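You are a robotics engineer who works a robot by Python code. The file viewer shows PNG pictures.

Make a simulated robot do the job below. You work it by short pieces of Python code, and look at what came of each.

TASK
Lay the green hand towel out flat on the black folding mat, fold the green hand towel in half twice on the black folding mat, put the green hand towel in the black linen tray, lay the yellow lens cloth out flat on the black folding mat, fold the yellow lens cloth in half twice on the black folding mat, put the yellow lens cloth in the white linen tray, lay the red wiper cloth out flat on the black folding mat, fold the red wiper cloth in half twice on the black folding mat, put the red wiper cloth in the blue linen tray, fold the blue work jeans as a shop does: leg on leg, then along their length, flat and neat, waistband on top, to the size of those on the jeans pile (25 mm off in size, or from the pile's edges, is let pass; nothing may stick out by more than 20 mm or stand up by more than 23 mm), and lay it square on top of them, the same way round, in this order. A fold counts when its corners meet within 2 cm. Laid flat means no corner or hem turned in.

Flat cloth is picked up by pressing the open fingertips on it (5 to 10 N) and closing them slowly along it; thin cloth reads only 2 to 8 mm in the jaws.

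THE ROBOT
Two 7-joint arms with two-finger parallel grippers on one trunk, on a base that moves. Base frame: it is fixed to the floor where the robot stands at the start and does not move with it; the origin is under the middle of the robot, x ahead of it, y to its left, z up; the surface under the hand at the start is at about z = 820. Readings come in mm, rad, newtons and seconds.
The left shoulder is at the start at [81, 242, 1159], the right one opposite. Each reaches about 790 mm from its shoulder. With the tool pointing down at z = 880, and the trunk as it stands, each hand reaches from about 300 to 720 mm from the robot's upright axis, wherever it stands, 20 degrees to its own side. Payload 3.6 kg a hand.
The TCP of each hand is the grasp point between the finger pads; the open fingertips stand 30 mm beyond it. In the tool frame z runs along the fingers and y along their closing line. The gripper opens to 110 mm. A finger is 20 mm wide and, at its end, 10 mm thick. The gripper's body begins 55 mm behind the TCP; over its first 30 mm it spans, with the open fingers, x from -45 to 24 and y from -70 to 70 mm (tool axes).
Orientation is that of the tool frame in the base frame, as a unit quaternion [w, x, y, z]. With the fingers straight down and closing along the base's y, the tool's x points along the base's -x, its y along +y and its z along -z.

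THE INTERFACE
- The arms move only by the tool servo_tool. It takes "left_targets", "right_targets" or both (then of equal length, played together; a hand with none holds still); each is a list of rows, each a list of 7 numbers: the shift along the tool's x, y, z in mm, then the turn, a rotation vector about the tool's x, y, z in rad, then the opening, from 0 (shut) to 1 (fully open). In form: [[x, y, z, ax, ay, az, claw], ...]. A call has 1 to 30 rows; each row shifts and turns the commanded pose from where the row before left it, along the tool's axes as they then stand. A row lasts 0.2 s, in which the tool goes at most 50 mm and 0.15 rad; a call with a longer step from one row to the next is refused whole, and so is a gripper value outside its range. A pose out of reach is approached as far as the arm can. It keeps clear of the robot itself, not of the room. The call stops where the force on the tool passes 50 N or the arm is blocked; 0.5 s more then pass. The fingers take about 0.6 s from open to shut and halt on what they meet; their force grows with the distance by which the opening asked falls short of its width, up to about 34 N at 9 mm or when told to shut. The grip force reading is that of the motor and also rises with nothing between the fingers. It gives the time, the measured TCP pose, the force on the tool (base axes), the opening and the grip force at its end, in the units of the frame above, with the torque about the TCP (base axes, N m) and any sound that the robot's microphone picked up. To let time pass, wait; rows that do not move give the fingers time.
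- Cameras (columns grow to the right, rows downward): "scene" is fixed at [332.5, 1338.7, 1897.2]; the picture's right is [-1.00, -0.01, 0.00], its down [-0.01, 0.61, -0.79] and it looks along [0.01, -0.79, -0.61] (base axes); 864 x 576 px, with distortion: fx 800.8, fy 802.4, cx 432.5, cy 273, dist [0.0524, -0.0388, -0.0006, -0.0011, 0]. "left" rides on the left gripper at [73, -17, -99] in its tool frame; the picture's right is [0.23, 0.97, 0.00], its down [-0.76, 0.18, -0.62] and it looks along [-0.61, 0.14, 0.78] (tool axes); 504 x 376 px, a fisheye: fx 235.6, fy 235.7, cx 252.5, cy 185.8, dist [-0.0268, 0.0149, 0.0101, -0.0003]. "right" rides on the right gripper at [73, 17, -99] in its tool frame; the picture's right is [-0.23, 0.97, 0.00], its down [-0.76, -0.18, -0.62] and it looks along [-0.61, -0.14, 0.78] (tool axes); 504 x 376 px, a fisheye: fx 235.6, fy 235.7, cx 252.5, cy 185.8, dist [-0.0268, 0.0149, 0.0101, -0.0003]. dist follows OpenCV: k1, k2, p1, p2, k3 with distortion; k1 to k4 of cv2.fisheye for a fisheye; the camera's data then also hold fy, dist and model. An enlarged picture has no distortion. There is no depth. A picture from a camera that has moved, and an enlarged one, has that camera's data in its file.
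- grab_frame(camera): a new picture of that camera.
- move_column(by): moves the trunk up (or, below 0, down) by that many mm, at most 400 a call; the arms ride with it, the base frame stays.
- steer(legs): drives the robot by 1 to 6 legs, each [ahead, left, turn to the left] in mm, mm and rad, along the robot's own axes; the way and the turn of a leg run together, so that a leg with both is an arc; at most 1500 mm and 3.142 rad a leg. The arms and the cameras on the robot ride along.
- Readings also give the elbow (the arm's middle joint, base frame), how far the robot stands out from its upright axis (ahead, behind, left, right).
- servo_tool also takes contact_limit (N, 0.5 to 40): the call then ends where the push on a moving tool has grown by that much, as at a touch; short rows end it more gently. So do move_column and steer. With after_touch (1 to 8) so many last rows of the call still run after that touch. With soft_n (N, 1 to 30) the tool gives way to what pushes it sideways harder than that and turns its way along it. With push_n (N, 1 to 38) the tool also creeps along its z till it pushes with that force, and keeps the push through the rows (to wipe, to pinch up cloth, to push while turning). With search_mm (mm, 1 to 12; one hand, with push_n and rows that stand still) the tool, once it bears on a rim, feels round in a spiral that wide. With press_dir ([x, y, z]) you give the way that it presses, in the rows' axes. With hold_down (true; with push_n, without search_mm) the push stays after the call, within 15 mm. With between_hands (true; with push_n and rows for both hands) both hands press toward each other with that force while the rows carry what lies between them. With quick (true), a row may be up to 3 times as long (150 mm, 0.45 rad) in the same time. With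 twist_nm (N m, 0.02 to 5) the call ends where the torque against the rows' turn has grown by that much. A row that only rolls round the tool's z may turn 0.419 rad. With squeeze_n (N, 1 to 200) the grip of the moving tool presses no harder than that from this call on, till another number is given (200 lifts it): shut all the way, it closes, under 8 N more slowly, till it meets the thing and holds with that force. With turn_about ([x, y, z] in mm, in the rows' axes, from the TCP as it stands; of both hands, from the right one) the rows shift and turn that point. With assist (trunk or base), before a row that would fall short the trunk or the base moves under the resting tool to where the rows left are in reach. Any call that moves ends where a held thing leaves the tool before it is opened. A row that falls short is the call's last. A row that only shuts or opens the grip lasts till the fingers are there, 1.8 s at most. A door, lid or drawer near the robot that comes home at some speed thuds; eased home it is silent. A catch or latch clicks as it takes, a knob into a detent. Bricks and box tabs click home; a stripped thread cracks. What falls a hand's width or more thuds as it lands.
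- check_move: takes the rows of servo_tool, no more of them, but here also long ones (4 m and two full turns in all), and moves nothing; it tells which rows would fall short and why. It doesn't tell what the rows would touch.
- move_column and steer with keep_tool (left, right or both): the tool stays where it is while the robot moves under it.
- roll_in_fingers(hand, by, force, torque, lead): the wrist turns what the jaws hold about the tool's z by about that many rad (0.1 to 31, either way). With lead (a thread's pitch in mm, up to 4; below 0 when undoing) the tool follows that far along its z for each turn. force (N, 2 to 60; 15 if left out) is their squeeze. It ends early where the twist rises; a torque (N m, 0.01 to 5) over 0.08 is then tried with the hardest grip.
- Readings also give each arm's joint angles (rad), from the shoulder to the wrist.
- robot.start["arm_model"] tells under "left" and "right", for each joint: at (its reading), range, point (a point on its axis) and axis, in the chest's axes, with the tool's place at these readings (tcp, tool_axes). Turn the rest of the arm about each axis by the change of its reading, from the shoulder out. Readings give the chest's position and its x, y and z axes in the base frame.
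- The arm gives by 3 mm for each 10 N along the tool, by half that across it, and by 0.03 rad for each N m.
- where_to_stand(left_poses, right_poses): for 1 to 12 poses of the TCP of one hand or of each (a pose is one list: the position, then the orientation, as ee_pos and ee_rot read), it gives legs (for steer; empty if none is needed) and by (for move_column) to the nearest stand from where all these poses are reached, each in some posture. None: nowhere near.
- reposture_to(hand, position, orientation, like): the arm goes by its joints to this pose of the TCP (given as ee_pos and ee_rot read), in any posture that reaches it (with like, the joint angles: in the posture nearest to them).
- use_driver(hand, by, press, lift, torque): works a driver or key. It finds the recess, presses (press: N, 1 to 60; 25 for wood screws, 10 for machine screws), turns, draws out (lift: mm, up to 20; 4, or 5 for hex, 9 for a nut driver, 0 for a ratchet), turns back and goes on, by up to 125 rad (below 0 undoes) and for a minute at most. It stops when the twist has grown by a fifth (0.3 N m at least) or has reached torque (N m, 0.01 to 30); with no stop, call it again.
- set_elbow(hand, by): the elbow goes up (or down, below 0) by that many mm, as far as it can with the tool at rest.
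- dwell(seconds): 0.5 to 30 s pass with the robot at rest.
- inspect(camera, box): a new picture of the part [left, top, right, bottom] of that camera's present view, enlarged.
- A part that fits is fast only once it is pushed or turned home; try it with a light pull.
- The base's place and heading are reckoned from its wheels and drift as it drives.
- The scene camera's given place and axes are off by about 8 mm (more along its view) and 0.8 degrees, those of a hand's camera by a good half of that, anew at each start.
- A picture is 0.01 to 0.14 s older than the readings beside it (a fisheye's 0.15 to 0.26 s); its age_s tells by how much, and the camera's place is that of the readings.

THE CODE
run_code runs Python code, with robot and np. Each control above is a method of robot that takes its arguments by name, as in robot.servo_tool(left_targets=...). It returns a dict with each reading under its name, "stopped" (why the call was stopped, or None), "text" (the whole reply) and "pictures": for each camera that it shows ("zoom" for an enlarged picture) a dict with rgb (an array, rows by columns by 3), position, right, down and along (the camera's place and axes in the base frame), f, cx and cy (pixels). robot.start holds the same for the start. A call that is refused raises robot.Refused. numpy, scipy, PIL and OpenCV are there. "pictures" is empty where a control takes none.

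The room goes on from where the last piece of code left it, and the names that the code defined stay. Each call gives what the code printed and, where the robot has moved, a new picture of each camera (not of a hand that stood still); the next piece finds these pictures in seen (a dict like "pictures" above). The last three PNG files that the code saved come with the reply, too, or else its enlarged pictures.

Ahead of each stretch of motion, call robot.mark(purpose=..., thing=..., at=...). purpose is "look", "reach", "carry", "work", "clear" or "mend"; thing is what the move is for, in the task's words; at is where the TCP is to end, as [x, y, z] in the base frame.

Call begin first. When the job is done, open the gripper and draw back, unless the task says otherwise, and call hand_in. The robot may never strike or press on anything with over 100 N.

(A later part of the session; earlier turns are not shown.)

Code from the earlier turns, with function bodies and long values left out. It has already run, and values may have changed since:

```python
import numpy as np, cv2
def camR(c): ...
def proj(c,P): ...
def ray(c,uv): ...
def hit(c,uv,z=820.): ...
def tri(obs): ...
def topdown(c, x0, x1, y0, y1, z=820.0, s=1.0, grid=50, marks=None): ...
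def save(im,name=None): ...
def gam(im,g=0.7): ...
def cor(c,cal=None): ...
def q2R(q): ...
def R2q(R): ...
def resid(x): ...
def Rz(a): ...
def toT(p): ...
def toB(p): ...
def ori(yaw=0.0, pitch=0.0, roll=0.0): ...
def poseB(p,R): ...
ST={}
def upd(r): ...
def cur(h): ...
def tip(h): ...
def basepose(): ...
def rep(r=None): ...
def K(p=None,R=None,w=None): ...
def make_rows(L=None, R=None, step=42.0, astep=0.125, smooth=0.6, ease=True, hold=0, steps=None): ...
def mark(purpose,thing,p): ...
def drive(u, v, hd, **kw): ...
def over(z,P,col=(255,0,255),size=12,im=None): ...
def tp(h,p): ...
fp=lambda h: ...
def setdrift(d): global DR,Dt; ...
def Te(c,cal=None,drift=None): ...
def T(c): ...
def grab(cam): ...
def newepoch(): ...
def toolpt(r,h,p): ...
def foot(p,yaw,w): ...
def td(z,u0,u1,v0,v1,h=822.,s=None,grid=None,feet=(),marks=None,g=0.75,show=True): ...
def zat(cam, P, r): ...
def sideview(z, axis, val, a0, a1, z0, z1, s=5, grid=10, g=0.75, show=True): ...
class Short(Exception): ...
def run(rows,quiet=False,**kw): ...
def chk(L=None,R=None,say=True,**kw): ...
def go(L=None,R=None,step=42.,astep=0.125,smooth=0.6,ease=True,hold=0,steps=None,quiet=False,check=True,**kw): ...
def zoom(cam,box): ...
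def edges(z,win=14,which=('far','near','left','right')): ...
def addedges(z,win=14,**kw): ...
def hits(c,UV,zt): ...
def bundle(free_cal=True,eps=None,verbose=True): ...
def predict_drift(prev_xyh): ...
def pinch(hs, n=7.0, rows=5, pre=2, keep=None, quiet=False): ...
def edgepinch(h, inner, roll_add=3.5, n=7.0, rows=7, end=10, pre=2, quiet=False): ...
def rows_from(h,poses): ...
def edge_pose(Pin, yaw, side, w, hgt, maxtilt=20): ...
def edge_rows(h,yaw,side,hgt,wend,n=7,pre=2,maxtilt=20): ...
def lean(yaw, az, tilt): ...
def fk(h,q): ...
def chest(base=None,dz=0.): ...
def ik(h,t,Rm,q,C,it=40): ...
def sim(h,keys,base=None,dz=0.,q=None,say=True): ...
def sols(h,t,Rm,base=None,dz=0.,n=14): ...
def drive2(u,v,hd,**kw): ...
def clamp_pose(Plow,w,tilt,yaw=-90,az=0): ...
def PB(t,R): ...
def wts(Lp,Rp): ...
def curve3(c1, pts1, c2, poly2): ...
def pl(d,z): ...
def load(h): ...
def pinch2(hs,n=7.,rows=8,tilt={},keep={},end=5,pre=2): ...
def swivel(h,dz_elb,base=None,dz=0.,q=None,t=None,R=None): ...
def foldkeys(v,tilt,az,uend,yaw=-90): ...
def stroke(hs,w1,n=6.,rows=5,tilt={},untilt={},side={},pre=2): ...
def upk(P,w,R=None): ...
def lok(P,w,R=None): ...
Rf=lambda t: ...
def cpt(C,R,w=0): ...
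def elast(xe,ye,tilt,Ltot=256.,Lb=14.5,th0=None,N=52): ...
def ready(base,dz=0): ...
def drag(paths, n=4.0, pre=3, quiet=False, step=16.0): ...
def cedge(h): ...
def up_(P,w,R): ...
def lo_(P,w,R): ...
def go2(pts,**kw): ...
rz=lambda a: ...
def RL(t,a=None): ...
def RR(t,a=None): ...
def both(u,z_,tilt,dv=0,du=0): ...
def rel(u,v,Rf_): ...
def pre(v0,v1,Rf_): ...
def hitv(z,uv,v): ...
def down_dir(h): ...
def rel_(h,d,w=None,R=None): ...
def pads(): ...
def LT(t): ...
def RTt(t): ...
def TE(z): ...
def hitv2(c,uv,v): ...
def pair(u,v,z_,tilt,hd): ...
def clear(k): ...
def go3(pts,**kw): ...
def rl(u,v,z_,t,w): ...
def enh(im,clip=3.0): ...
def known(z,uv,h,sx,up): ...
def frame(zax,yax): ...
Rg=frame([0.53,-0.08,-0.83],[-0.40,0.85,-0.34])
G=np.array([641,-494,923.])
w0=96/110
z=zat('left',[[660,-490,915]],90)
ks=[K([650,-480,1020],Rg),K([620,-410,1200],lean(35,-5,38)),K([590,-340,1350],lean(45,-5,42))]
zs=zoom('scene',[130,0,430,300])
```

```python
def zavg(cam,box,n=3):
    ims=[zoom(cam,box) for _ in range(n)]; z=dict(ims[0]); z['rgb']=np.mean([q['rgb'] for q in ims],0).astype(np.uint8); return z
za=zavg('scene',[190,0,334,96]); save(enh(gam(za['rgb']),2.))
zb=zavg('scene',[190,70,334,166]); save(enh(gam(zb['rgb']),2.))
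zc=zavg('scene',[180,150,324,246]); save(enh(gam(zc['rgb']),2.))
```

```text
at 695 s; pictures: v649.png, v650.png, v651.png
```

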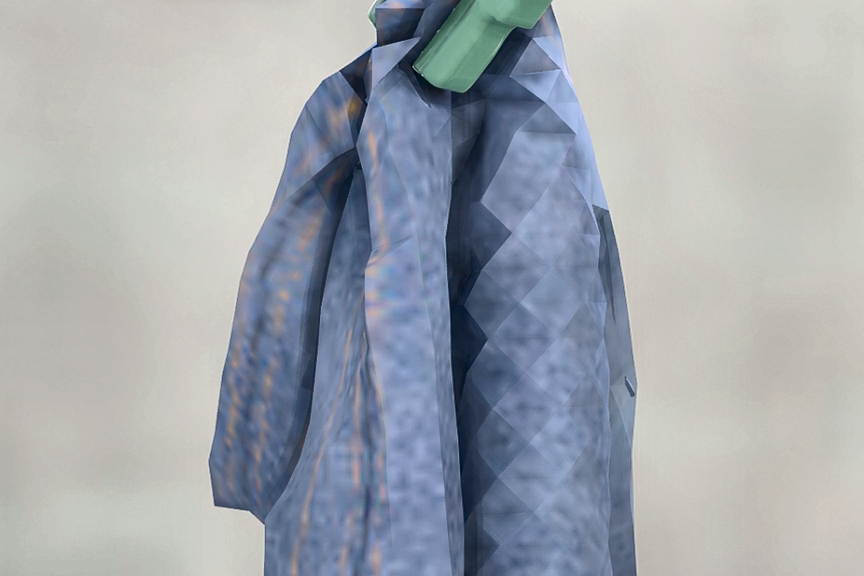

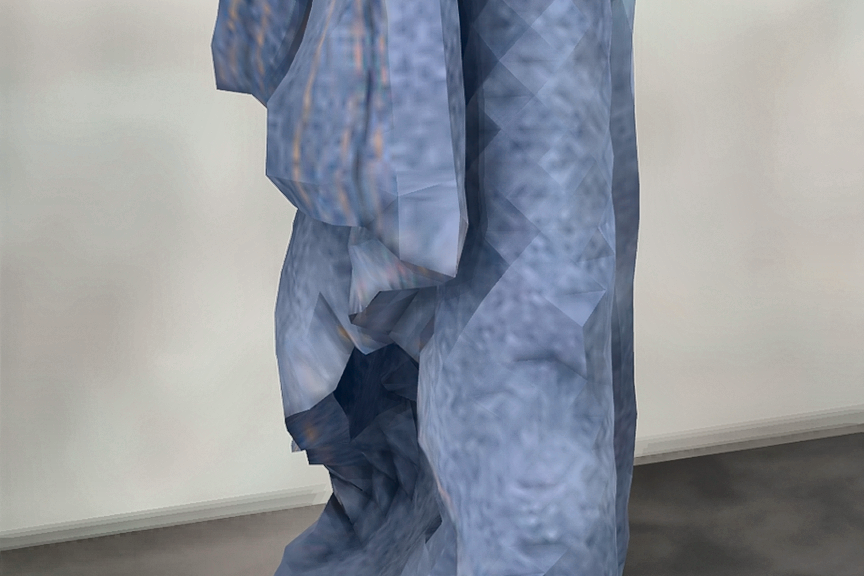

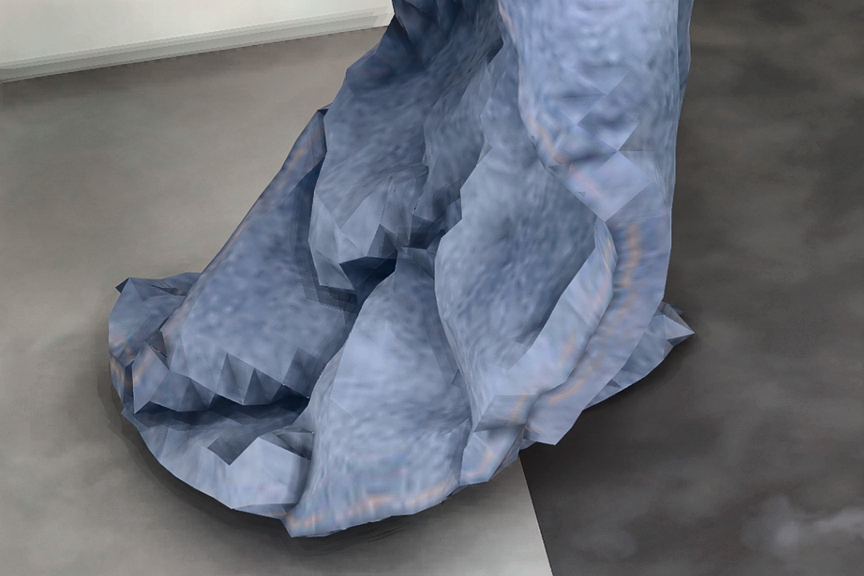

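```python
mark('work','blue work jeans',[590,-340,1600])
r=upd(robot.move_column(by=250)); rep(r)
zs=zoom('scene',[130,0,430,300]); save(enh(gam(zs['rgb']),2.))
zl=zat('left',[[600,-340,1000],[600,-340,1300]],150); save(enh(gam(zl['rgb']),2.))
```

```text
L tip [ 483.4  -64.4 1330.1] z-ax [ 0.59 -0.15 -0.79] yaw -104 w 60.4 F [ 0.2  0.5 -0.1] grip 0.1 elb [ 372.  254. 1487.]
R tip [ 590.7 -341.3 1599.1] z-ax [ 0.67 -0.06 -0.74] yaw 36 w 10.7 F [-0.1  0.3 -5.9] grip 30.0 elb [ 256. -461. 1585.]
t 698.5 base [ 11.811 -69.853  -0.157]
at 700 s; pictures: scene, right, left, v652.png, v653.png
```

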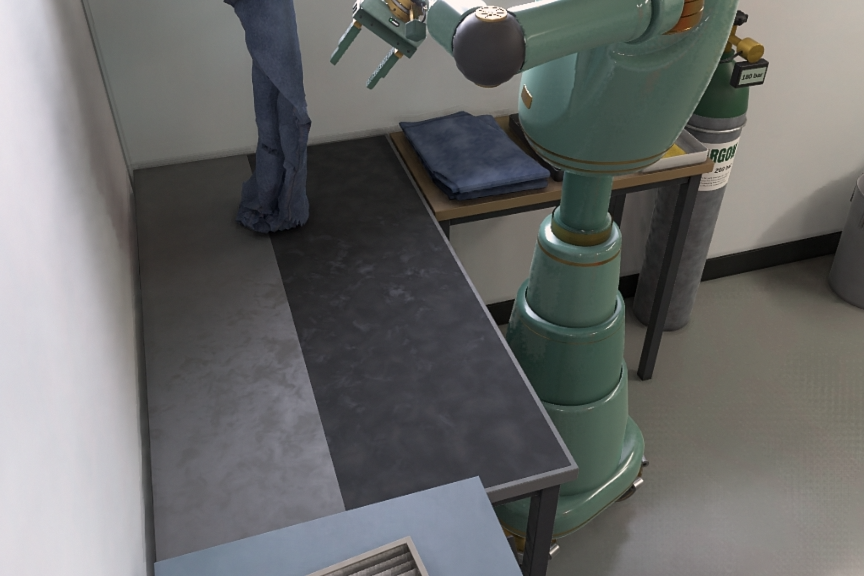

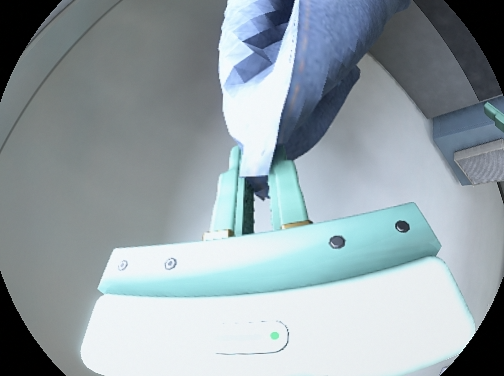

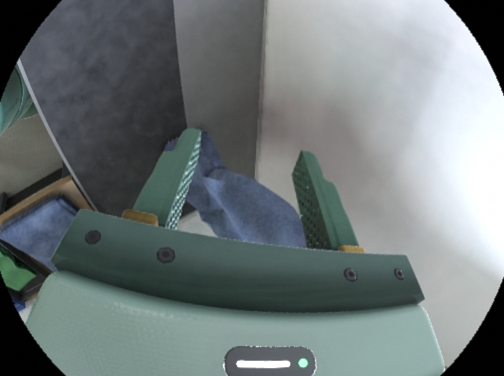

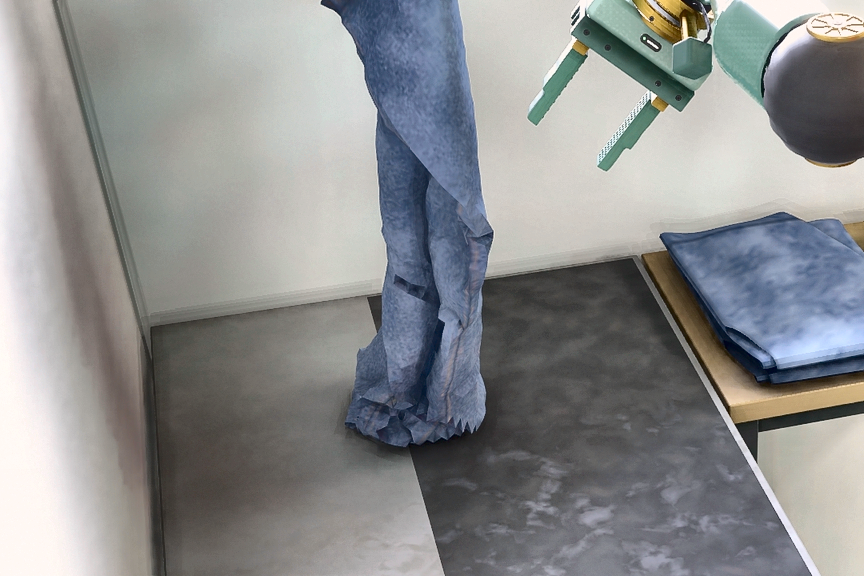

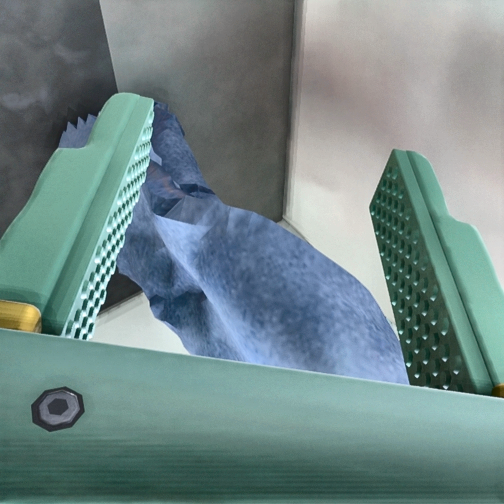

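```python
R1=cur('right')[1]
rzR=lambda a:Rz(np.radians(a))@R1
Rk=[K([570,-240,1520],rzR(40)),K([540,-130,1420],rzR(85))]
sim('right',Rk)
Lk=[K([440,60,1240],lean(-85,-35,60),90),K([400,130,1130],lean(-55,-55,85),100)]
sim('left',Lk)
print(chk(L=Lk,R=Rk,say=False))
print(T(zs)['position'],proj(T(grab('scene')),np.array([540,-130,1420.])))
```

```text
[ 570. -240. 1520.] err 0 [ 1.55  0.45 -0.88  1.45  1.89 -1.82 -0.15] elbow [ 267. -467. 1509.] wrist [ 449. -325. 1683.]
[ 540. -130. 1420.] err 0 [ 1.34  0.21 -0.81  1.22  2.14 -1.88 -0.92] elbow [ 292. -401. 1447.] wrist [ 514. -275. 1583.]
[ 440.   60. 1240.] err 38 [ 0.89  1.25 -1.5   2.33  0.14 -0.79  0.67] elbow [ 216.  435. 1420.] wrist [ 310.  177. 1331.]
[ 400.  130. 1130.] err 37 [ 0.73  1.32 -1.98  1.88 -1.77 -0.83  2.97] elbow [ 222.  429. 1412.] wrist [ 256.  288. 1161.]
left hand would fall short: row 13, 14 (row 13: joint 7 at its end (1 is at the shoulder); short by 16.0 mm and 0.105 rad; another posture of the arm reaches the last pose; with assist the robot looks for a place from which the rows are in reach)
[ 740.4129 1153.3326 1892.2929] [304.0296   8.4301]
at 702 s; pictures: scene
```

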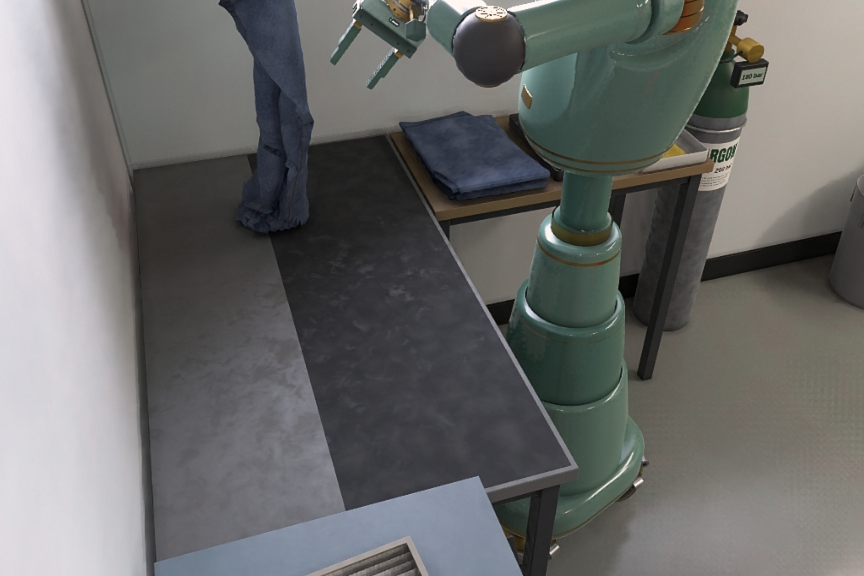

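```python
Rk=[K([580,-240,1610],rzR(35)),K([555,-140,1620],rzR(70))]
sim('right',Rk); print(ST['left_joint angles'])
for roll in (-90,0,-180):
  for tl in (55,70):
    az=-70
    Lk=[K([500,40,1350],lean((-104+az+roll)/2,-42,(38+tl)/2),90),K([500,130,1370],lean(az+roll,az,tl),100)]
    print(roll,tl); sim('left',Lk+[K([545,0,1320],lean(az+roll,az,tl))])
    print(chk(L=Lk,R=Rk,say=False))
```

```text
[ 580. -240. 1610.] err 0 [ 1.78  0.32 -0.89  1.18  1.97 -1.96 -0.08] elbow [ 275. -432. 1577.] wrist [ 452. -314. 1773.]
[ 555. -140. 1620.] err 0 [ 1.81  0.08 -0.76  0.84  2.23 -2.08 -0.59] elbow [ 292. -360. 1593.] wrist [ 492. -274. 1783.]
[1.531, 0.536, -1.51, 2.122, 1.513, -1.906, 0.524]
-90 55
[ 500.   40. 1350.] err 0 [ 1.32  1.13 -1.27  2.26  1.4  -1.18 -0.61] elbow [ 268.  411. 1468.] wrist [ 381.  147. 1501.]
[ 500.  130. 1370.] err 0 [ 1.2   1.41 -1.16  1.94  2.4  -0.98 -2.08] elbow [ 195.  456. 1481.] wrist [ 438.  300. 1496.]
[ 545.    0. 1320.] err 0 [ 1.22  1.01 -1.28  1.82  1.96 -0.81 -1.8 ] elbow [ 291.  385. 1441.] wrist [ 483.  169. 1446.]
every row is in reach
-90 70
[ 500.   40. 1350.] err 0 [ 1.27  1.2  -1.3   2.31  1.17 -0.99 -0.58] elbow [ 251.  424. 1464.] wrist [ 368.  159. 1479.]
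[ 500.  130. 1370.] err 0 [ 0.76  1.44 -0.87  1.92  2.73 -0.78 -2.58] elbow [ 176.  462. 1468.] wrist [ 429.  324. 1445.]
[ 545.    0. 1320.] err 0 [ 0.94  1.03 -1.08  1.82  2.16 -0.58 -2.24] elbow [ 266.  395. 1402.] wrist [ 474.  194. 1395.]
every row is in reach
0 55
[ 500.   40. 1350.] err 0 [ 1.27  1.12 -1.21  2.26  1.41 -1.21  0.17] elbow [ 268.  410. 1461.] wrist [ 381.  147. 1501.]
[ 500.  130. 1370.] err 0 [ 1.16  1.4  -1.11  1.94  2.39 -0.99 -0.5 ] elbow [ 195.  456. 1479.] wrist [ 438.  299. 1496.]
[ 545.    0. 1320.] err 0 [ 1.19  1.   -1.24  1.82  1.95 -0.83 -0.22] elbow [ 290.  385. 1436.] wrist [ 483.  169. 1446.]
every row is in reach
0 70
[ 500.   40. 1350.] err 0 [ 1.18  1.19 -1.2   2.31  1.19 -1.02  0.19] elbow [ 250.  422. 1454.] wrist [ 368.  159. 1479.]
[ 500.  130. 1370.] err 0 [ 0.98  1.46 -1.1   1.92  2.78 -0.76 -1.06] elbow [ 177.  463. 1476.] wrist [ 429.  324. 1445.]
[ 545.    0. 1320.] err 0 [ 1.09  1.06 -1.28  1.82  2.28 -0.49 -0.79] elbow [ 271.  399. 1425.] wrist [ 474.  194. 1395.]
every row is in reach
-180 55
[ 500.   40. 1350.] err 0 [ 1.41  1.14 -1.37  2.26  1.39 -1.13 -1.38] elbow [ 268.  412. 1479.] wrist [ 381.  147. 1501.]
[ 500.  130. 1370.] err 0 [ 0.48  0.61  0.2   1.94  2.21 -2.14 -2.96] elbow [ 240.  328. 1288.] wrist [ 438.  299. 1496.]
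[ 545.    0. 1320.] err 0 [ 0.62 -0.1   0.3   1.82  1.76 -2.56 -2.97] elbow [ 268.  115. 1260.] wrist [ 483.  169. 1446.]
every row is in reach
-180 70
[ 500.   40. 1350.] err 4 [ 1.41  1.21 -1.46  2.31  1.14 -0.93 -1.33] elbow [ 252.  424. 1480.] wrist [ 368.  159. 1479.]
[ 500.  130. 1370.] err 81 [ 2.29  1.41 -2.54  1.92 -0.37  0.68 -1.73] elbow [ 186.  459. 1525.] wrist [ 429.  324. 1445.]
[ 545.    0. 1320.] err 0 [ 1.76  1.01 -2.16  1.82  0.18  0.32 -2.03] elbow [ 296.  387. 1518.] wrist [ 474.  194. 1395.]
every row is in reach
at 702 s; pictures: scene
```

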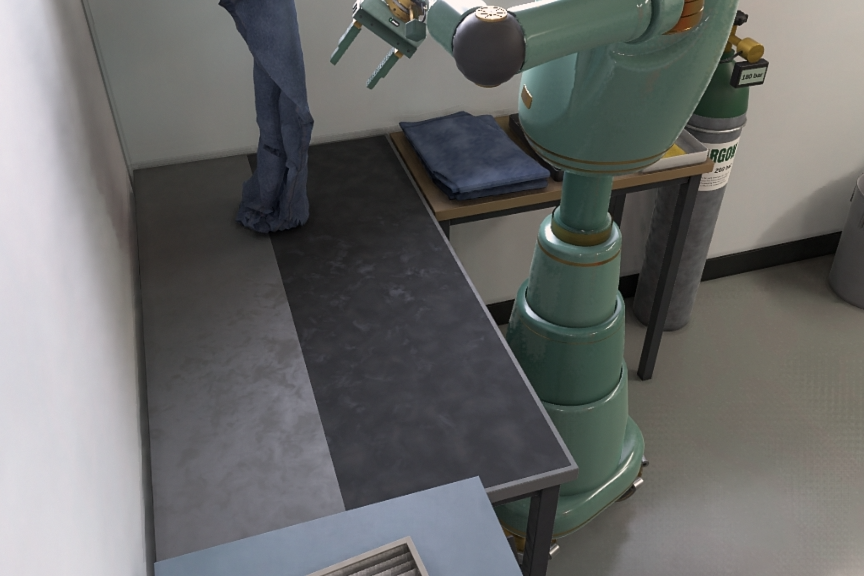

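```python
mark('reach','blue work jeans',[520,0,1330])
Lk=[K([495,50,1365],lean(-86,-42,52),90),K([490,140,1395],lean(-68,-68,65),100)]
go(L=Lk,R=Rk,step=36,astep=0.11,hold=3)
gl=grab('left'); save(enh(gam(gl['rgb']),2.))
za=zavg('scene',[190,0,400,140]); save(enh(gam(za['rgb']),2.))
```

```text
L tip [ 490.2  138.3 1394.4] z-ax [ 0.33 -0.84 -0.42] yaw -68 w 99.3 F [ 0.4 -0.   0.1] grip 0.0 elb [ 165.  467. 1493.]
R tip [ 553.1 -138.8 1620.2] z-ax [ 0.28  0.61 -0.74] yaw 106 w 9.8 F [-0.8 -0.4 -4.9] grip 29.1 elb [ 292. -361. 1591.]
t 705.4 base [ 11.717 -69.818  -0.157]
at 707 s; pictures: scene, right, left, v654.png, v655.png
```

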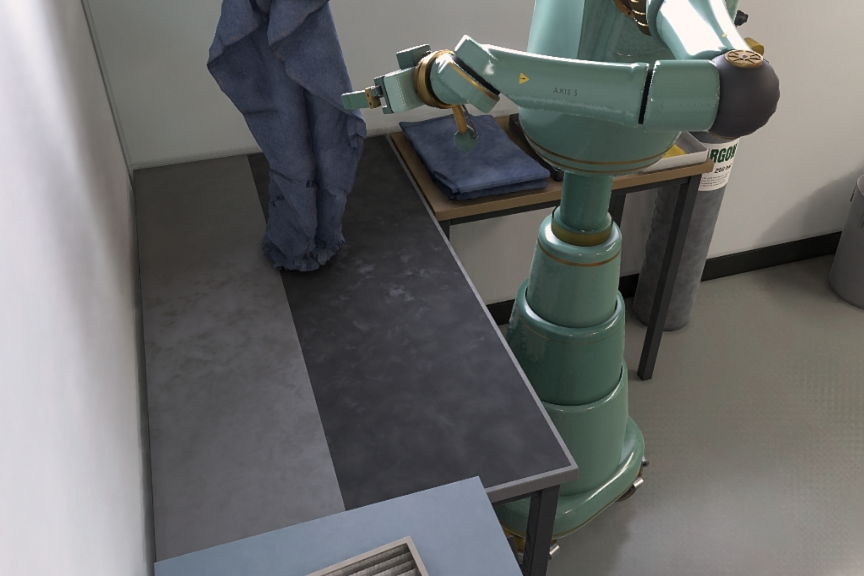

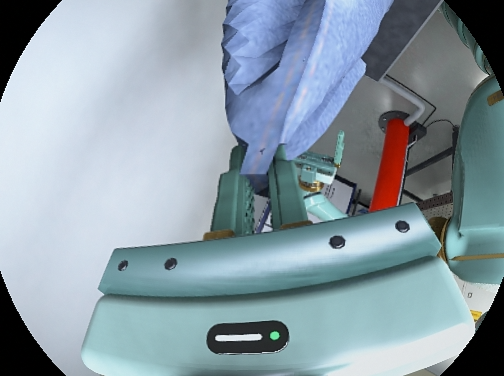

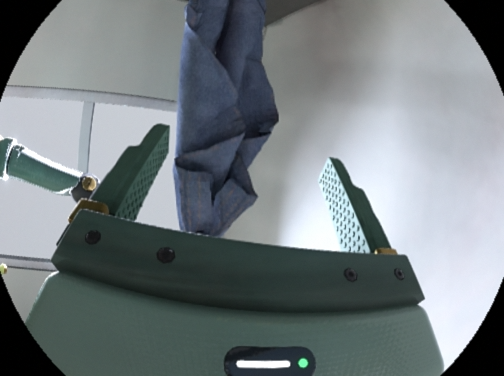

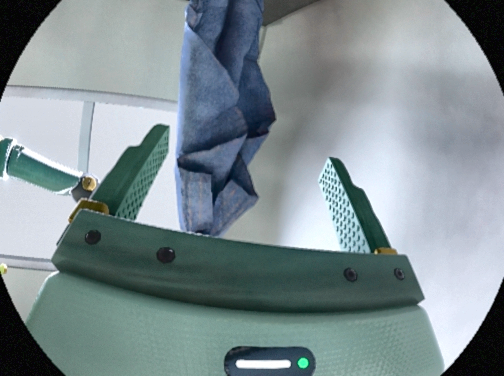

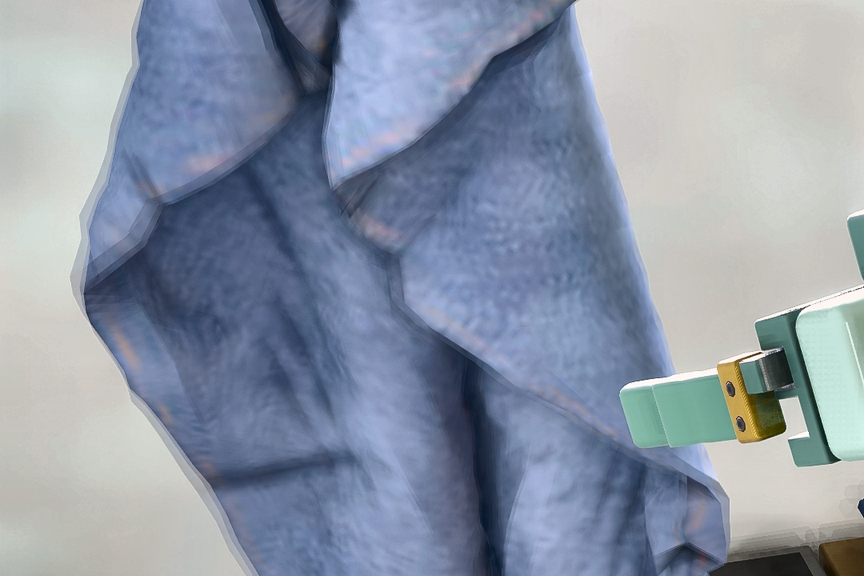

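```python
upd(robot.dwell(seconds=2.0))
def rot180(im): return im[::-1,::-1]
zl=zoom('left',[150,90,300,240]); save(cv2.resize(rot180(enh(gam(zl['rgb']),2.)),None,fx=1.6,fy=1.6,interpolation=cv2.INTER_CUBIC))
zl2=zoom('left',[160,0,300,130]); save(cv2.resize(rot180(enh(gam(zl2['rgb']),2.)),None,fx=1.6,fy=1.6,interpolation=cv2.INTER_CUBIC))
za=zavg('scene',[190,0,400,140],2); save(enh(gam(za['rgb']),2.))
```

```text
at 712 s; pictures: scene, v656.png, v657.png, v658.png
```

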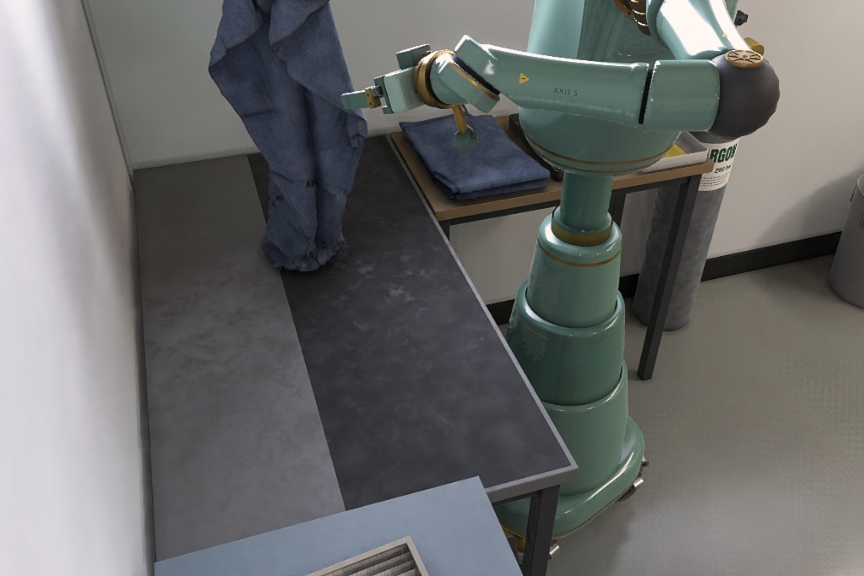

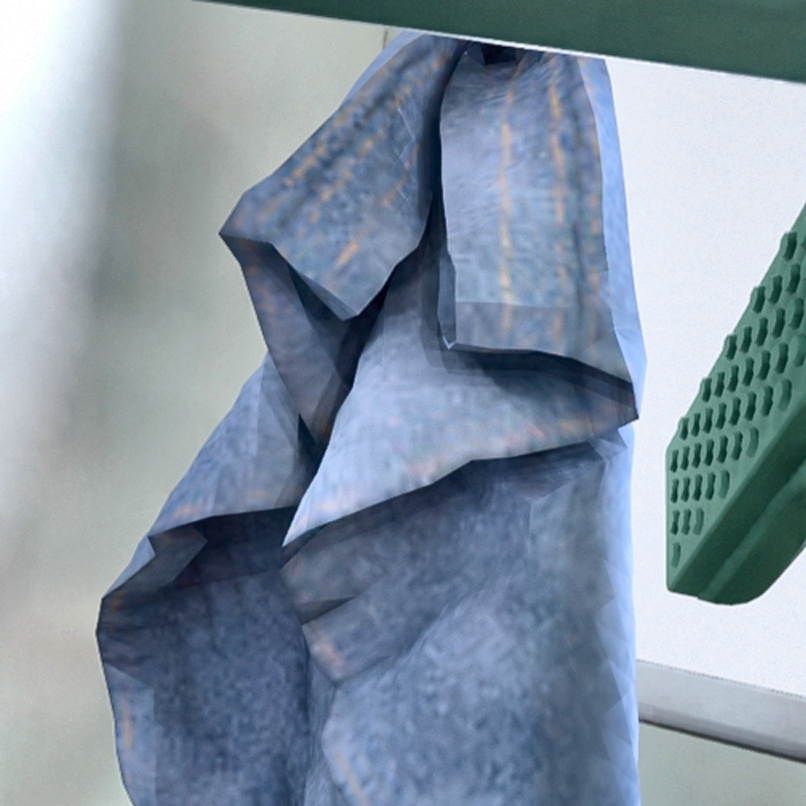

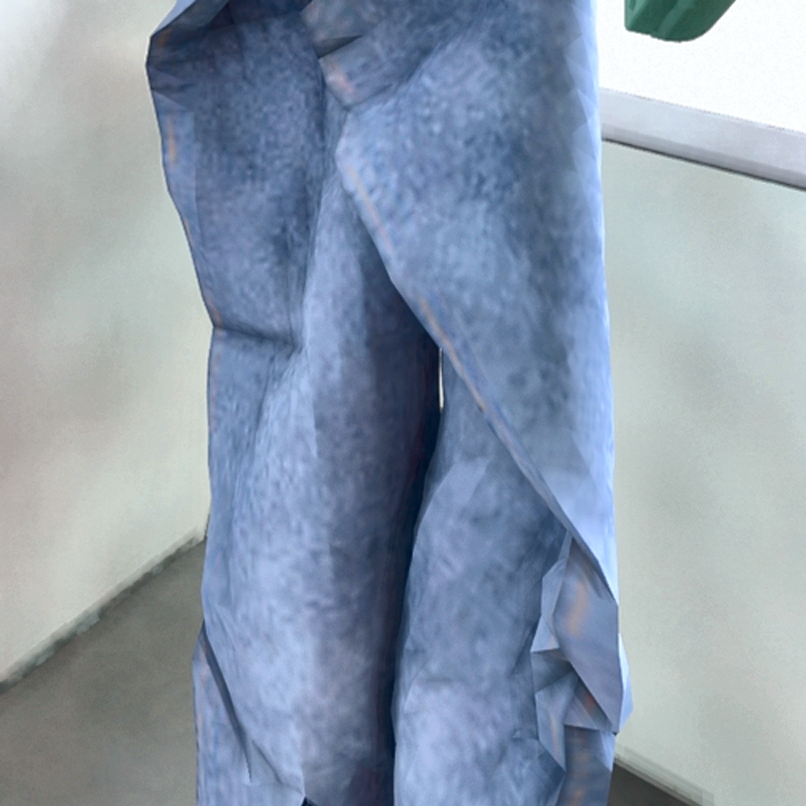

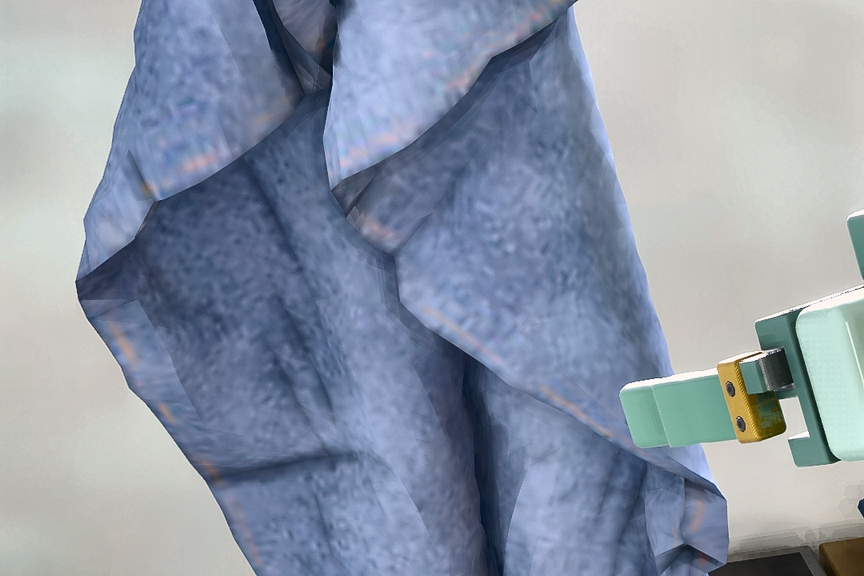

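```python
print(cur('right')[1].round(2))
for azd,tl,P in ((-45,78,[500,-160,1480]),(-55,75,[500,-150,1500]),(-35,78,[505,-170,1500])):
    P=np.array(P,float); d=np.array([np.cos(np.radians(azd)),np.sin(np.radians(azd)),0])
    Rk=[K(P,ori(azd+180))]; RLh=lean(azd-180,azd,tl)
    Lk=[K([470,80,1440],lean(-135,-58,68),80),K(P+[0,0,-18]-100*RLh[:,2],RLh,70),K(P+[0,0,-18]+8*RLh[:,2],RLh,70)]
    print(azd); sim('right',Rk); sim('left',Lk)
    print(chk(L=Lk,R=Rk+[K(),K()],say=False))
```

```text
[[ 0.49 -0.82  0.28]
 [-0.75 -0.24  0.61]
 [-0.43 -0.51 -0.74]]
-45
[ 500. -160. 1480.] err 0 [ 1.81  0.   -1.21  0.93  2.66 -2.66 -0.43] elbow [ 299. -331. 1582.] wrist [ 500. -160. 1700.]
[ 470.   80. 1440.] err 0 [ 1.14  1.51 -1.03  2.29  1.92 -0.56 -1.38] elbow [ 167.  465. 1494.] wrist [ 362.  253. 1522.]
[ 431.  -91. 1483.] err 65 [ 1.73  0.81 -1.56  2.33  0.76 -1.06 -1.49] elbow [ 335.  335. 1535.] wrist [ 334.   45. 1543.]
[ 506. -166. 1460.] err 27 [ 1.62  0.6  -1.6   2.16  0.57 -1.1  -1.4 ] elbow [ 366.  276. 1511.] wrist [ 353.  -13. 1506.]
left hand would fall short: row 19, 20, 22 (row 19: joint 4 at its end (1 is at the shoulder); short by 6.0 mm and 0.052 rad; another posture of the arm reaches the last pose; with assist the robot looks for a place from which the rows are in reach)
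-55
[ 500. -150. 1500.] err 0 [ 1.88 -0.05 -1.24  0.83  2.71 -2.66 -0.28] elbow [ 294. -314. 1600.] wrist [ 500. -150. 1720.]
[ 470.   80. 1440.] err 0 [ 1.14  1.51 -1.03  2.29  1.92 -0.56 -1.38] elbow [ 167.  465. 1494.] wrist [ 362.  253. 1522.]
[ 445.  -71. 1508.] err 29 [ 1.6   1.   -1.31  2.33  1.14 -0.83 -2.04] elbow [ 301.  381. 1511.] wrist [ 347.  102. 1573.]
[ 504. -156. 1480.] err 0 [ 1.49  0.69 -1.34  2.11  0.88 -0.88 -1.93] elbow [ 355.  301. 1484.] wrist [ 383.   18. 1537.]
every row is in reach
-35
[ 505. -170. 1500.] err 0 [ 1.84 -0.02 -1.18  0.84  2.73 -2.76 -0.58] elbow [ 296. -324. 1593.] wrist [ 505. -170. 1720.]
[ 470.   80. 1440.] err 0 [ 1.14  1.51 -1.03  2.29  1.92 -0.56 -1.38] elbow [ 167.  465. 1494.] wrist [ 362.  253. 1522.]
[ 425. -114. 1503.] err 66 [ 2.    0.53 -1.71  2.33  0.97 -1.53 -0.99] elbow [ 350.  257. 1613.] wrist [ 284.  -21. 1567.]
[ 511. -174. 1480.] err 19 [ 1.88  0.45 -1.78  2.13  0.71 -1.36 -1.05] elbow [ 368.  231. 1580.] wrist [ 335.  -51. 1526.]
left hand would fall short: row 18, 19, 20 (row 18: joint 4 at its end (1 is at the shoulder); short by 13.0 mm and 0.105 rad; another posture of the arm reaches the last pose; with assist the robot looks for a place from which the rows are in reach)
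at 712 s; pictures: scene
```

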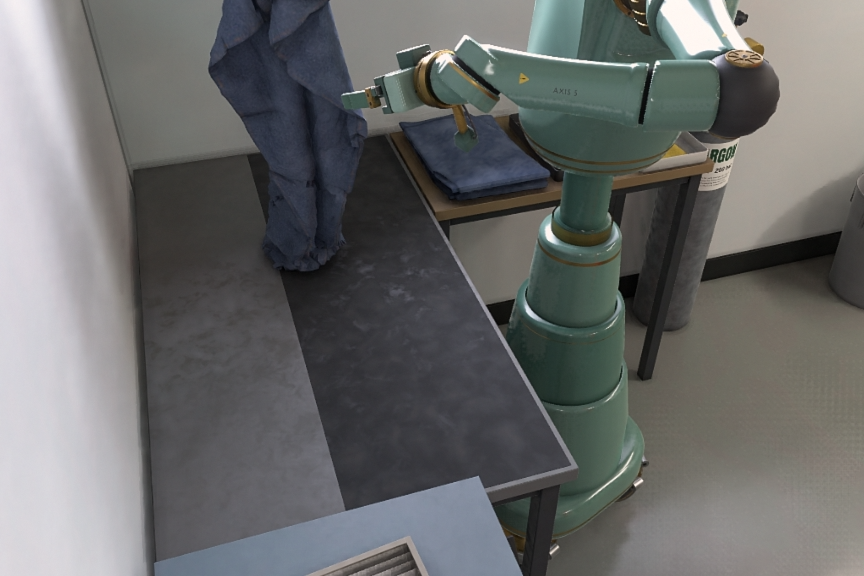

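```python
for azd,tl,P in ((-55,75,[530,-165,1405]),(-60,72,[535,-150,1410]),(-50,72,[540,-175,1400])):
    P=np.array(P,float)
    Rk=[K(P,ori(azd+180))]; RLh=lean(azd-180,azd,tl)
    Lk=[K([490,60,1410],lean(-145,-60,66),80),K(P+[0,0,-18]-100*RLh[:,2],RLh,70),K(P+[0,0,-18]+8*RLh[:,2],RLh,70)]
    print(azd); sim('right',Rk); sim('left',Lk)
    print(chk(L=Lk,R=Rk+[K(),K()],say=False), proj(T(grab('scene')),P))
```

```text
-55
[ 530. -165. 1405.] err 0 [ 1.64 -0.02 -1.17  0.89  2.34 -2.49 -0.47] elbow [ 308. -326. 1531.] wrist [ 530. -165. 1625.]
[ 490.   60. 1410.] err 0 [ 1.1   1.38 -1.05  2.2   1.85 -0.6  -1.51] elbow [ 200.  452. 1474.] wrist [ 390.  234. 1499.]
[ 475.  -86. 1413.] err 2 [ 1.14  0.93 -1.2   2.32  0.74 -0.8  -2.05] elbow [ 299.  369. 1422.] wrist [ 353.   88. 1470.]
[ 534. -171. 1385.] err 0 [ 1.16  0.61 -1.25  1.96  0.66 -0.75 -2.11] elbow [ 346.  281. 1397.] wrist [ 413.    3. 1442.]
every row is in reach [306.8697   9.4327]
-60
[ 535. -150. 1410.] err 0 [ 1.67 -0.09 -1.17  0.79  2.31 -2.47 -0.43] elbow [ 308. -305. 1539.] wrist [ 535. -150. 1630.]
[ 490.   60. 1410.] err 0 [ 1.1   1.38 -1.05  2.2   1.85 -0.6  -1.51] elbow [ 200.  452. 1474.] wrist [ 390.  234. 1499.]
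[ 487.  -68. 1423.] err 0 [ 1.19  1.   -1.15  2.24  1.11 -0.68 -2.42] elbow [ 291.  383. 1438.] wrist [ 383.  114. 1491.]
[ 539. -157. 1390.] err 0 [ 1.17  0.65 -1.2   1.93  0.97 -0.7  -2.43] elbow [ 343.  294. 1405.] wrist [ 434.   25. 1458.]
every row is in reach [305.3233   9.9256]
-50
[ 540. -175. 1400.] err 0 [ 1.62 -0.03 -1.12  0.83  2.28 -2.5  -0.61] elbow [ 309. -322. 1527.] wrist [ 540. -175. 1620.]
[ 490.   60. 1410.] err 0 [ 1.1   1.38 -1.05  2.2   1.85 -0.6  -1.51] elbow [ 200.  452. 1474.] wrist [ 390.  234. 1499.]
[ 479. -102. 1413.] err 3 [ 1.21  0.83 -1.24  2.32  0.75 -1.03 -1.87] elbow [ 322.  342. 1427.] wrist [ 344.   58. 1481.]
[ 545. -181. 1380.] err 0 [ 1.21  0.54 -1.3   1.93  0.65 -0.9  -1.97] elbow [ 356.  261. 1405.] wrist [ 410.  -21. 1448.]
every row is in reach [300.0451  10.9165]
at 712 s; pictures: scene
```

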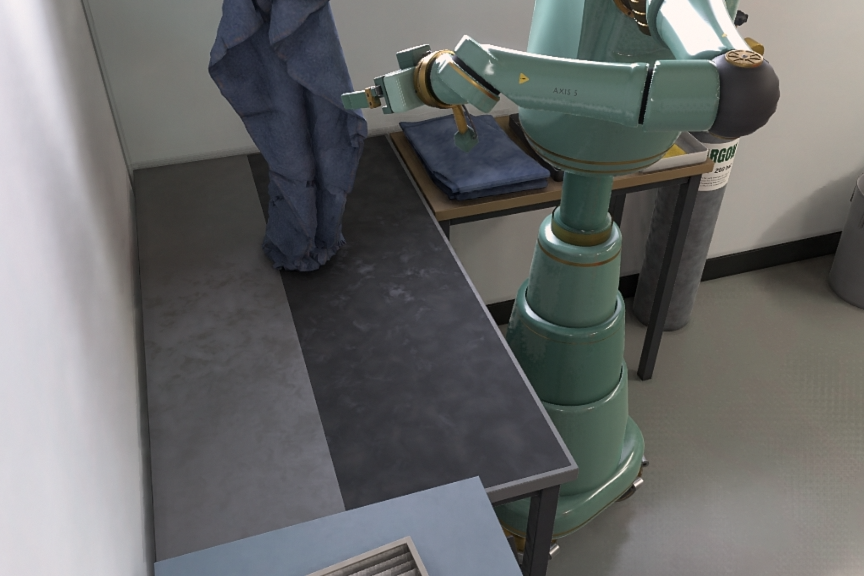

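```python
azd,tl=-55,75; P=np.array([532,-165,1388.]); RLh=lean(azd-180,azd,tl)
mark('reach','blue work jeans',P+[0,0,-18])
Rk=[K([545,-152,1500],lean(116,65,20)),K(P,ori(azd+180))]
Lk=[K([495,70,1400],lean(-148,-60,68),90),K(P+[0,0,-18]-130*RLh[:,2],RLh,80)]
go(L=Lk,R=Rk,step=34,astep=0.14,hold=4)
gl=grab('left'); save(enh(gam(gl['rgb']),2.))
za=zavg('scene',[235,0,385,100],2); save(enh(gam(za['rgb']),2.))
zl=zat('left',[P+[0,0,10],P+[0,0,-60]],60); save(cv2.resize(enh(gam(zl['rgb']),2.),None,fx=1.6,fy=1.6,interpolation=cv2.INTER_CUBIC))
```

```text
L tip [ 460.4  -61.1 1403.9] z-ax [ 0.56 -0.79 -0.26] yaw 125 w 81.3 F [ 0.1 -0.1  0.4] grip 0.0 elb [ 277.  396. 1428.]
R tip [ 531.9 -166.6 1387. ] z-ax [ 0. -0. -1.] yaw 125 w 9.6 F [-0.1  0.  -3.9] grip 27.7 elb [ 307. -332. 1521.]
t 717.8 base [ 11.811 -69.853  -0.157]
at 718 s; pictures: scene, right, left, v659.png, v660.png, v661.png
```

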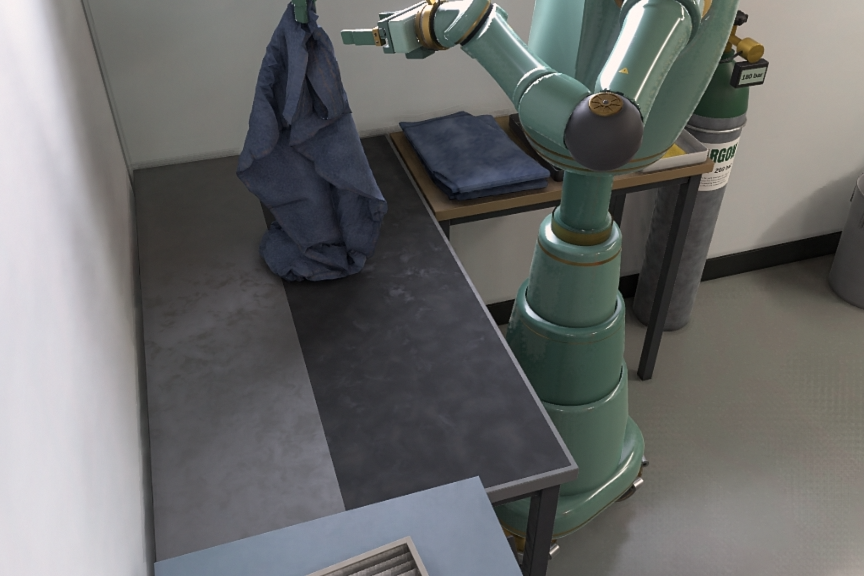

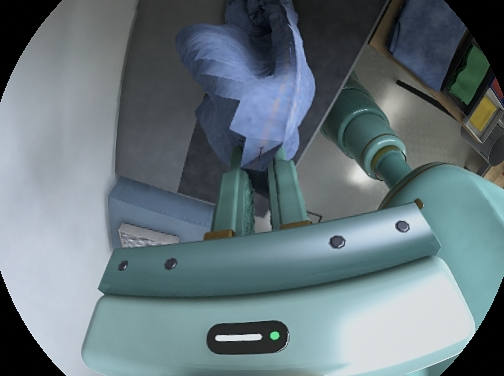

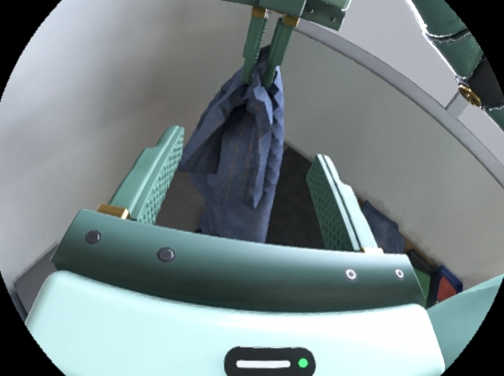

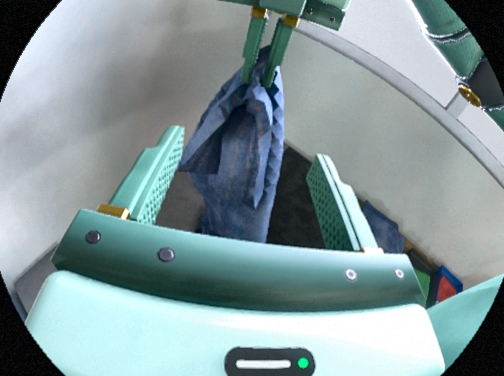

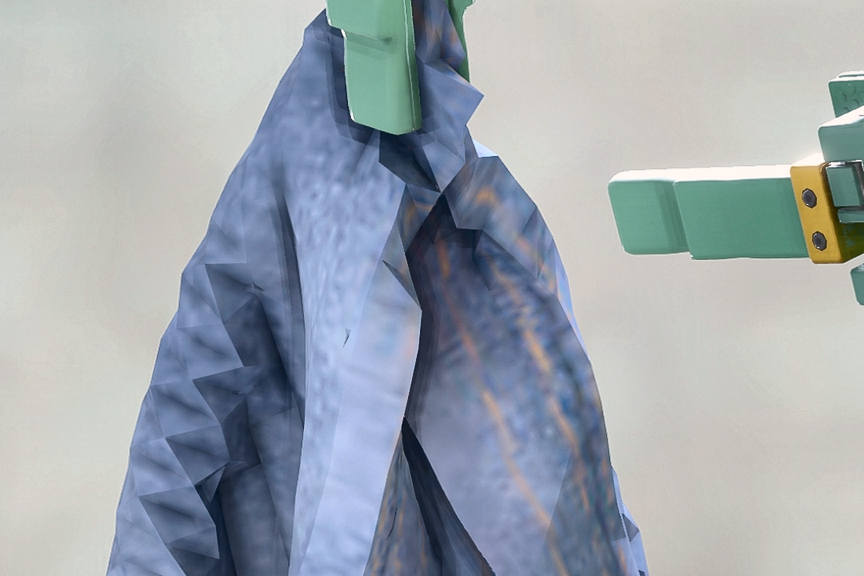

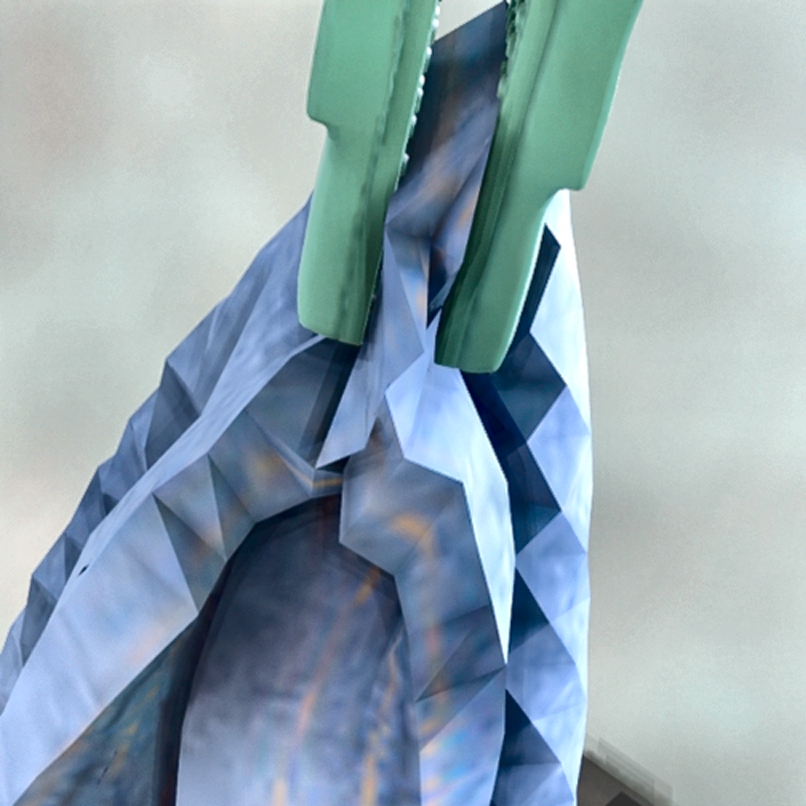

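```python
zl=zoom('left',[170,100,300,235]); save(cv2.resize(enh(gam(zl['rgb']),2.),None,fx=1.7,fy=1.7,interpolation=cv2.INTER_CUBIC))
za=zavg('scene',[225,50,385,160],2); save(enh(gam(za['rgb']),2.))
zb=zavg('scene',[200,130,430,290],2); save(enh(gam(zb['rgb']),2.))
```

```text
at 718 s; pictures: v662.png, v663.png, v664.png
```

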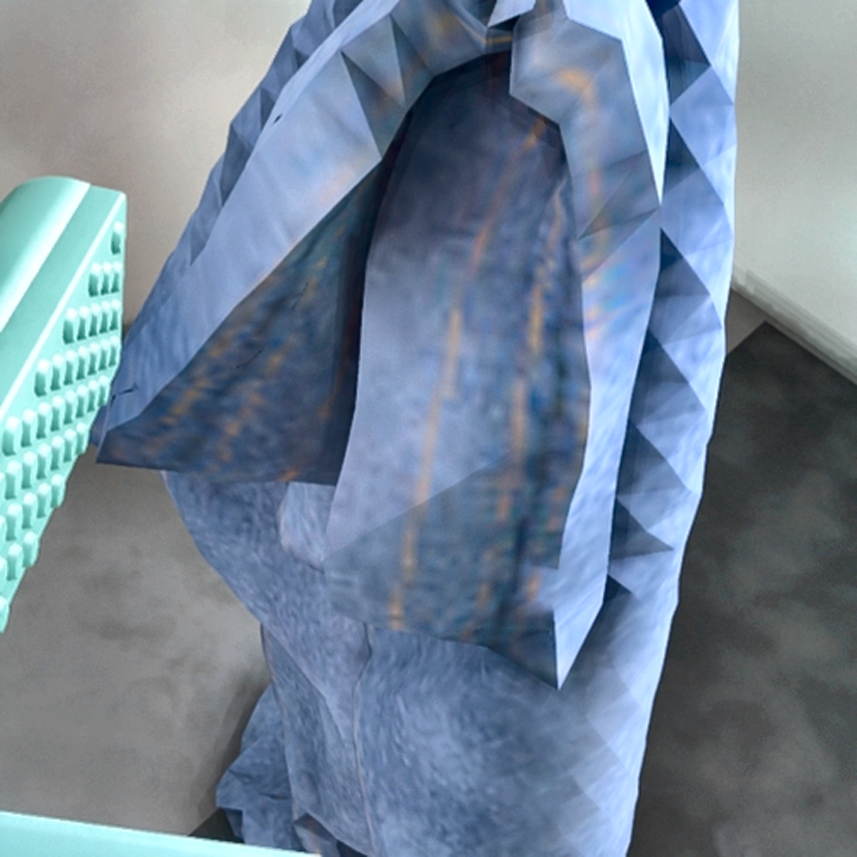

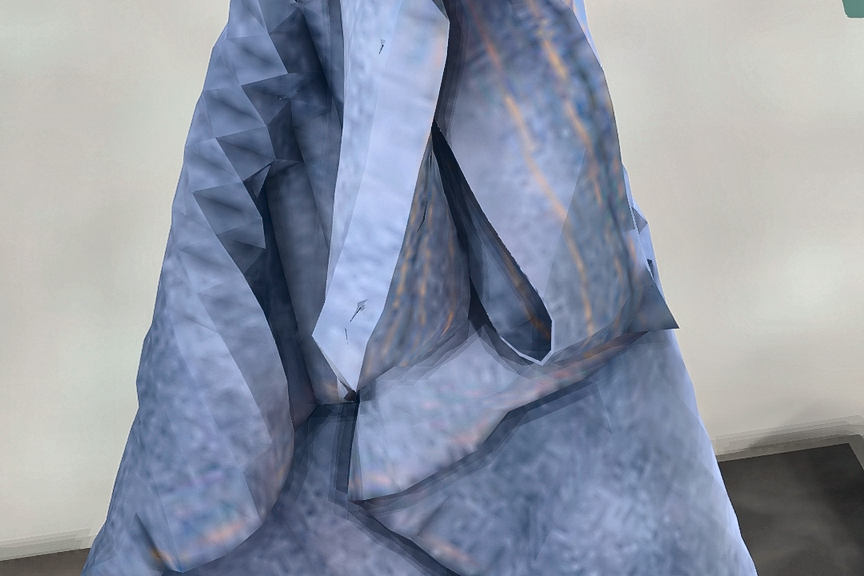

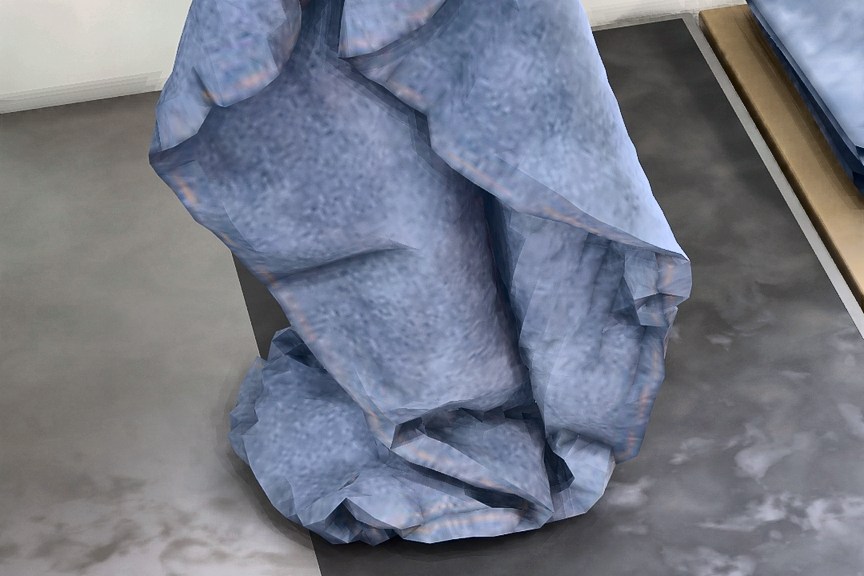

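```python
f=lambda x,y:(x/1.7,y/1.7)
print('fold corner',tri([(T(zl),f(557,686)),(T(za),(678,327))]))
print('flap corner',tri([(T(zl),f(332,600)),(T(za),(541,362))]))
print('stitch end',tri([(T(zl),f(396,628)),(T(za),(590,333))]))
print('left fold corner',tri([(T(zl),f(97,462)),(T(za),(353,398))]))
print('notch',tri([(T(zl),f(560,567)),(T(za),(644,275))]))
for uv in ((604,597),(590,390),(660,205)):
    for q in ((652,280),(635,222),(618,140),(600,60)):
        r_=tri([(T(zl),f(*uv)),(T(za),q)])
        if r_[1][0]<4: print(uv,q,r_[0].round(0),round(r_[1][0],1))
```

```text
fold corner (array([ 467.8794, -147.9556, 1216.742 ]), [0.5912814647780295, 0.5912814647779053])
flap corner (array([ 520.9483, -121.9235, 1224.3869]), [0.5294862828321949, 0.5294862828323534])
stitch end (array([ 502.8926, -123.6171, 1231.3754]), [0.9606865494532382, 0.9606865494531941])
left fold corner (array([ 586.6742, -107.4994, 1228.4308]), [0.512666705184687, 0.5126667051845883])
notch (array([ 480.366 , -160.5221, 1234.9764]), [4.411172460945564, 4.411172460945607])
(604, 597) (652, 280) [ 472. -172. 1225.] 0.9
(590, 390) (600, 60) [ 487. -147. 1315.] 2.7
at 718 s; pictures: none, as the robot has not moved
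```

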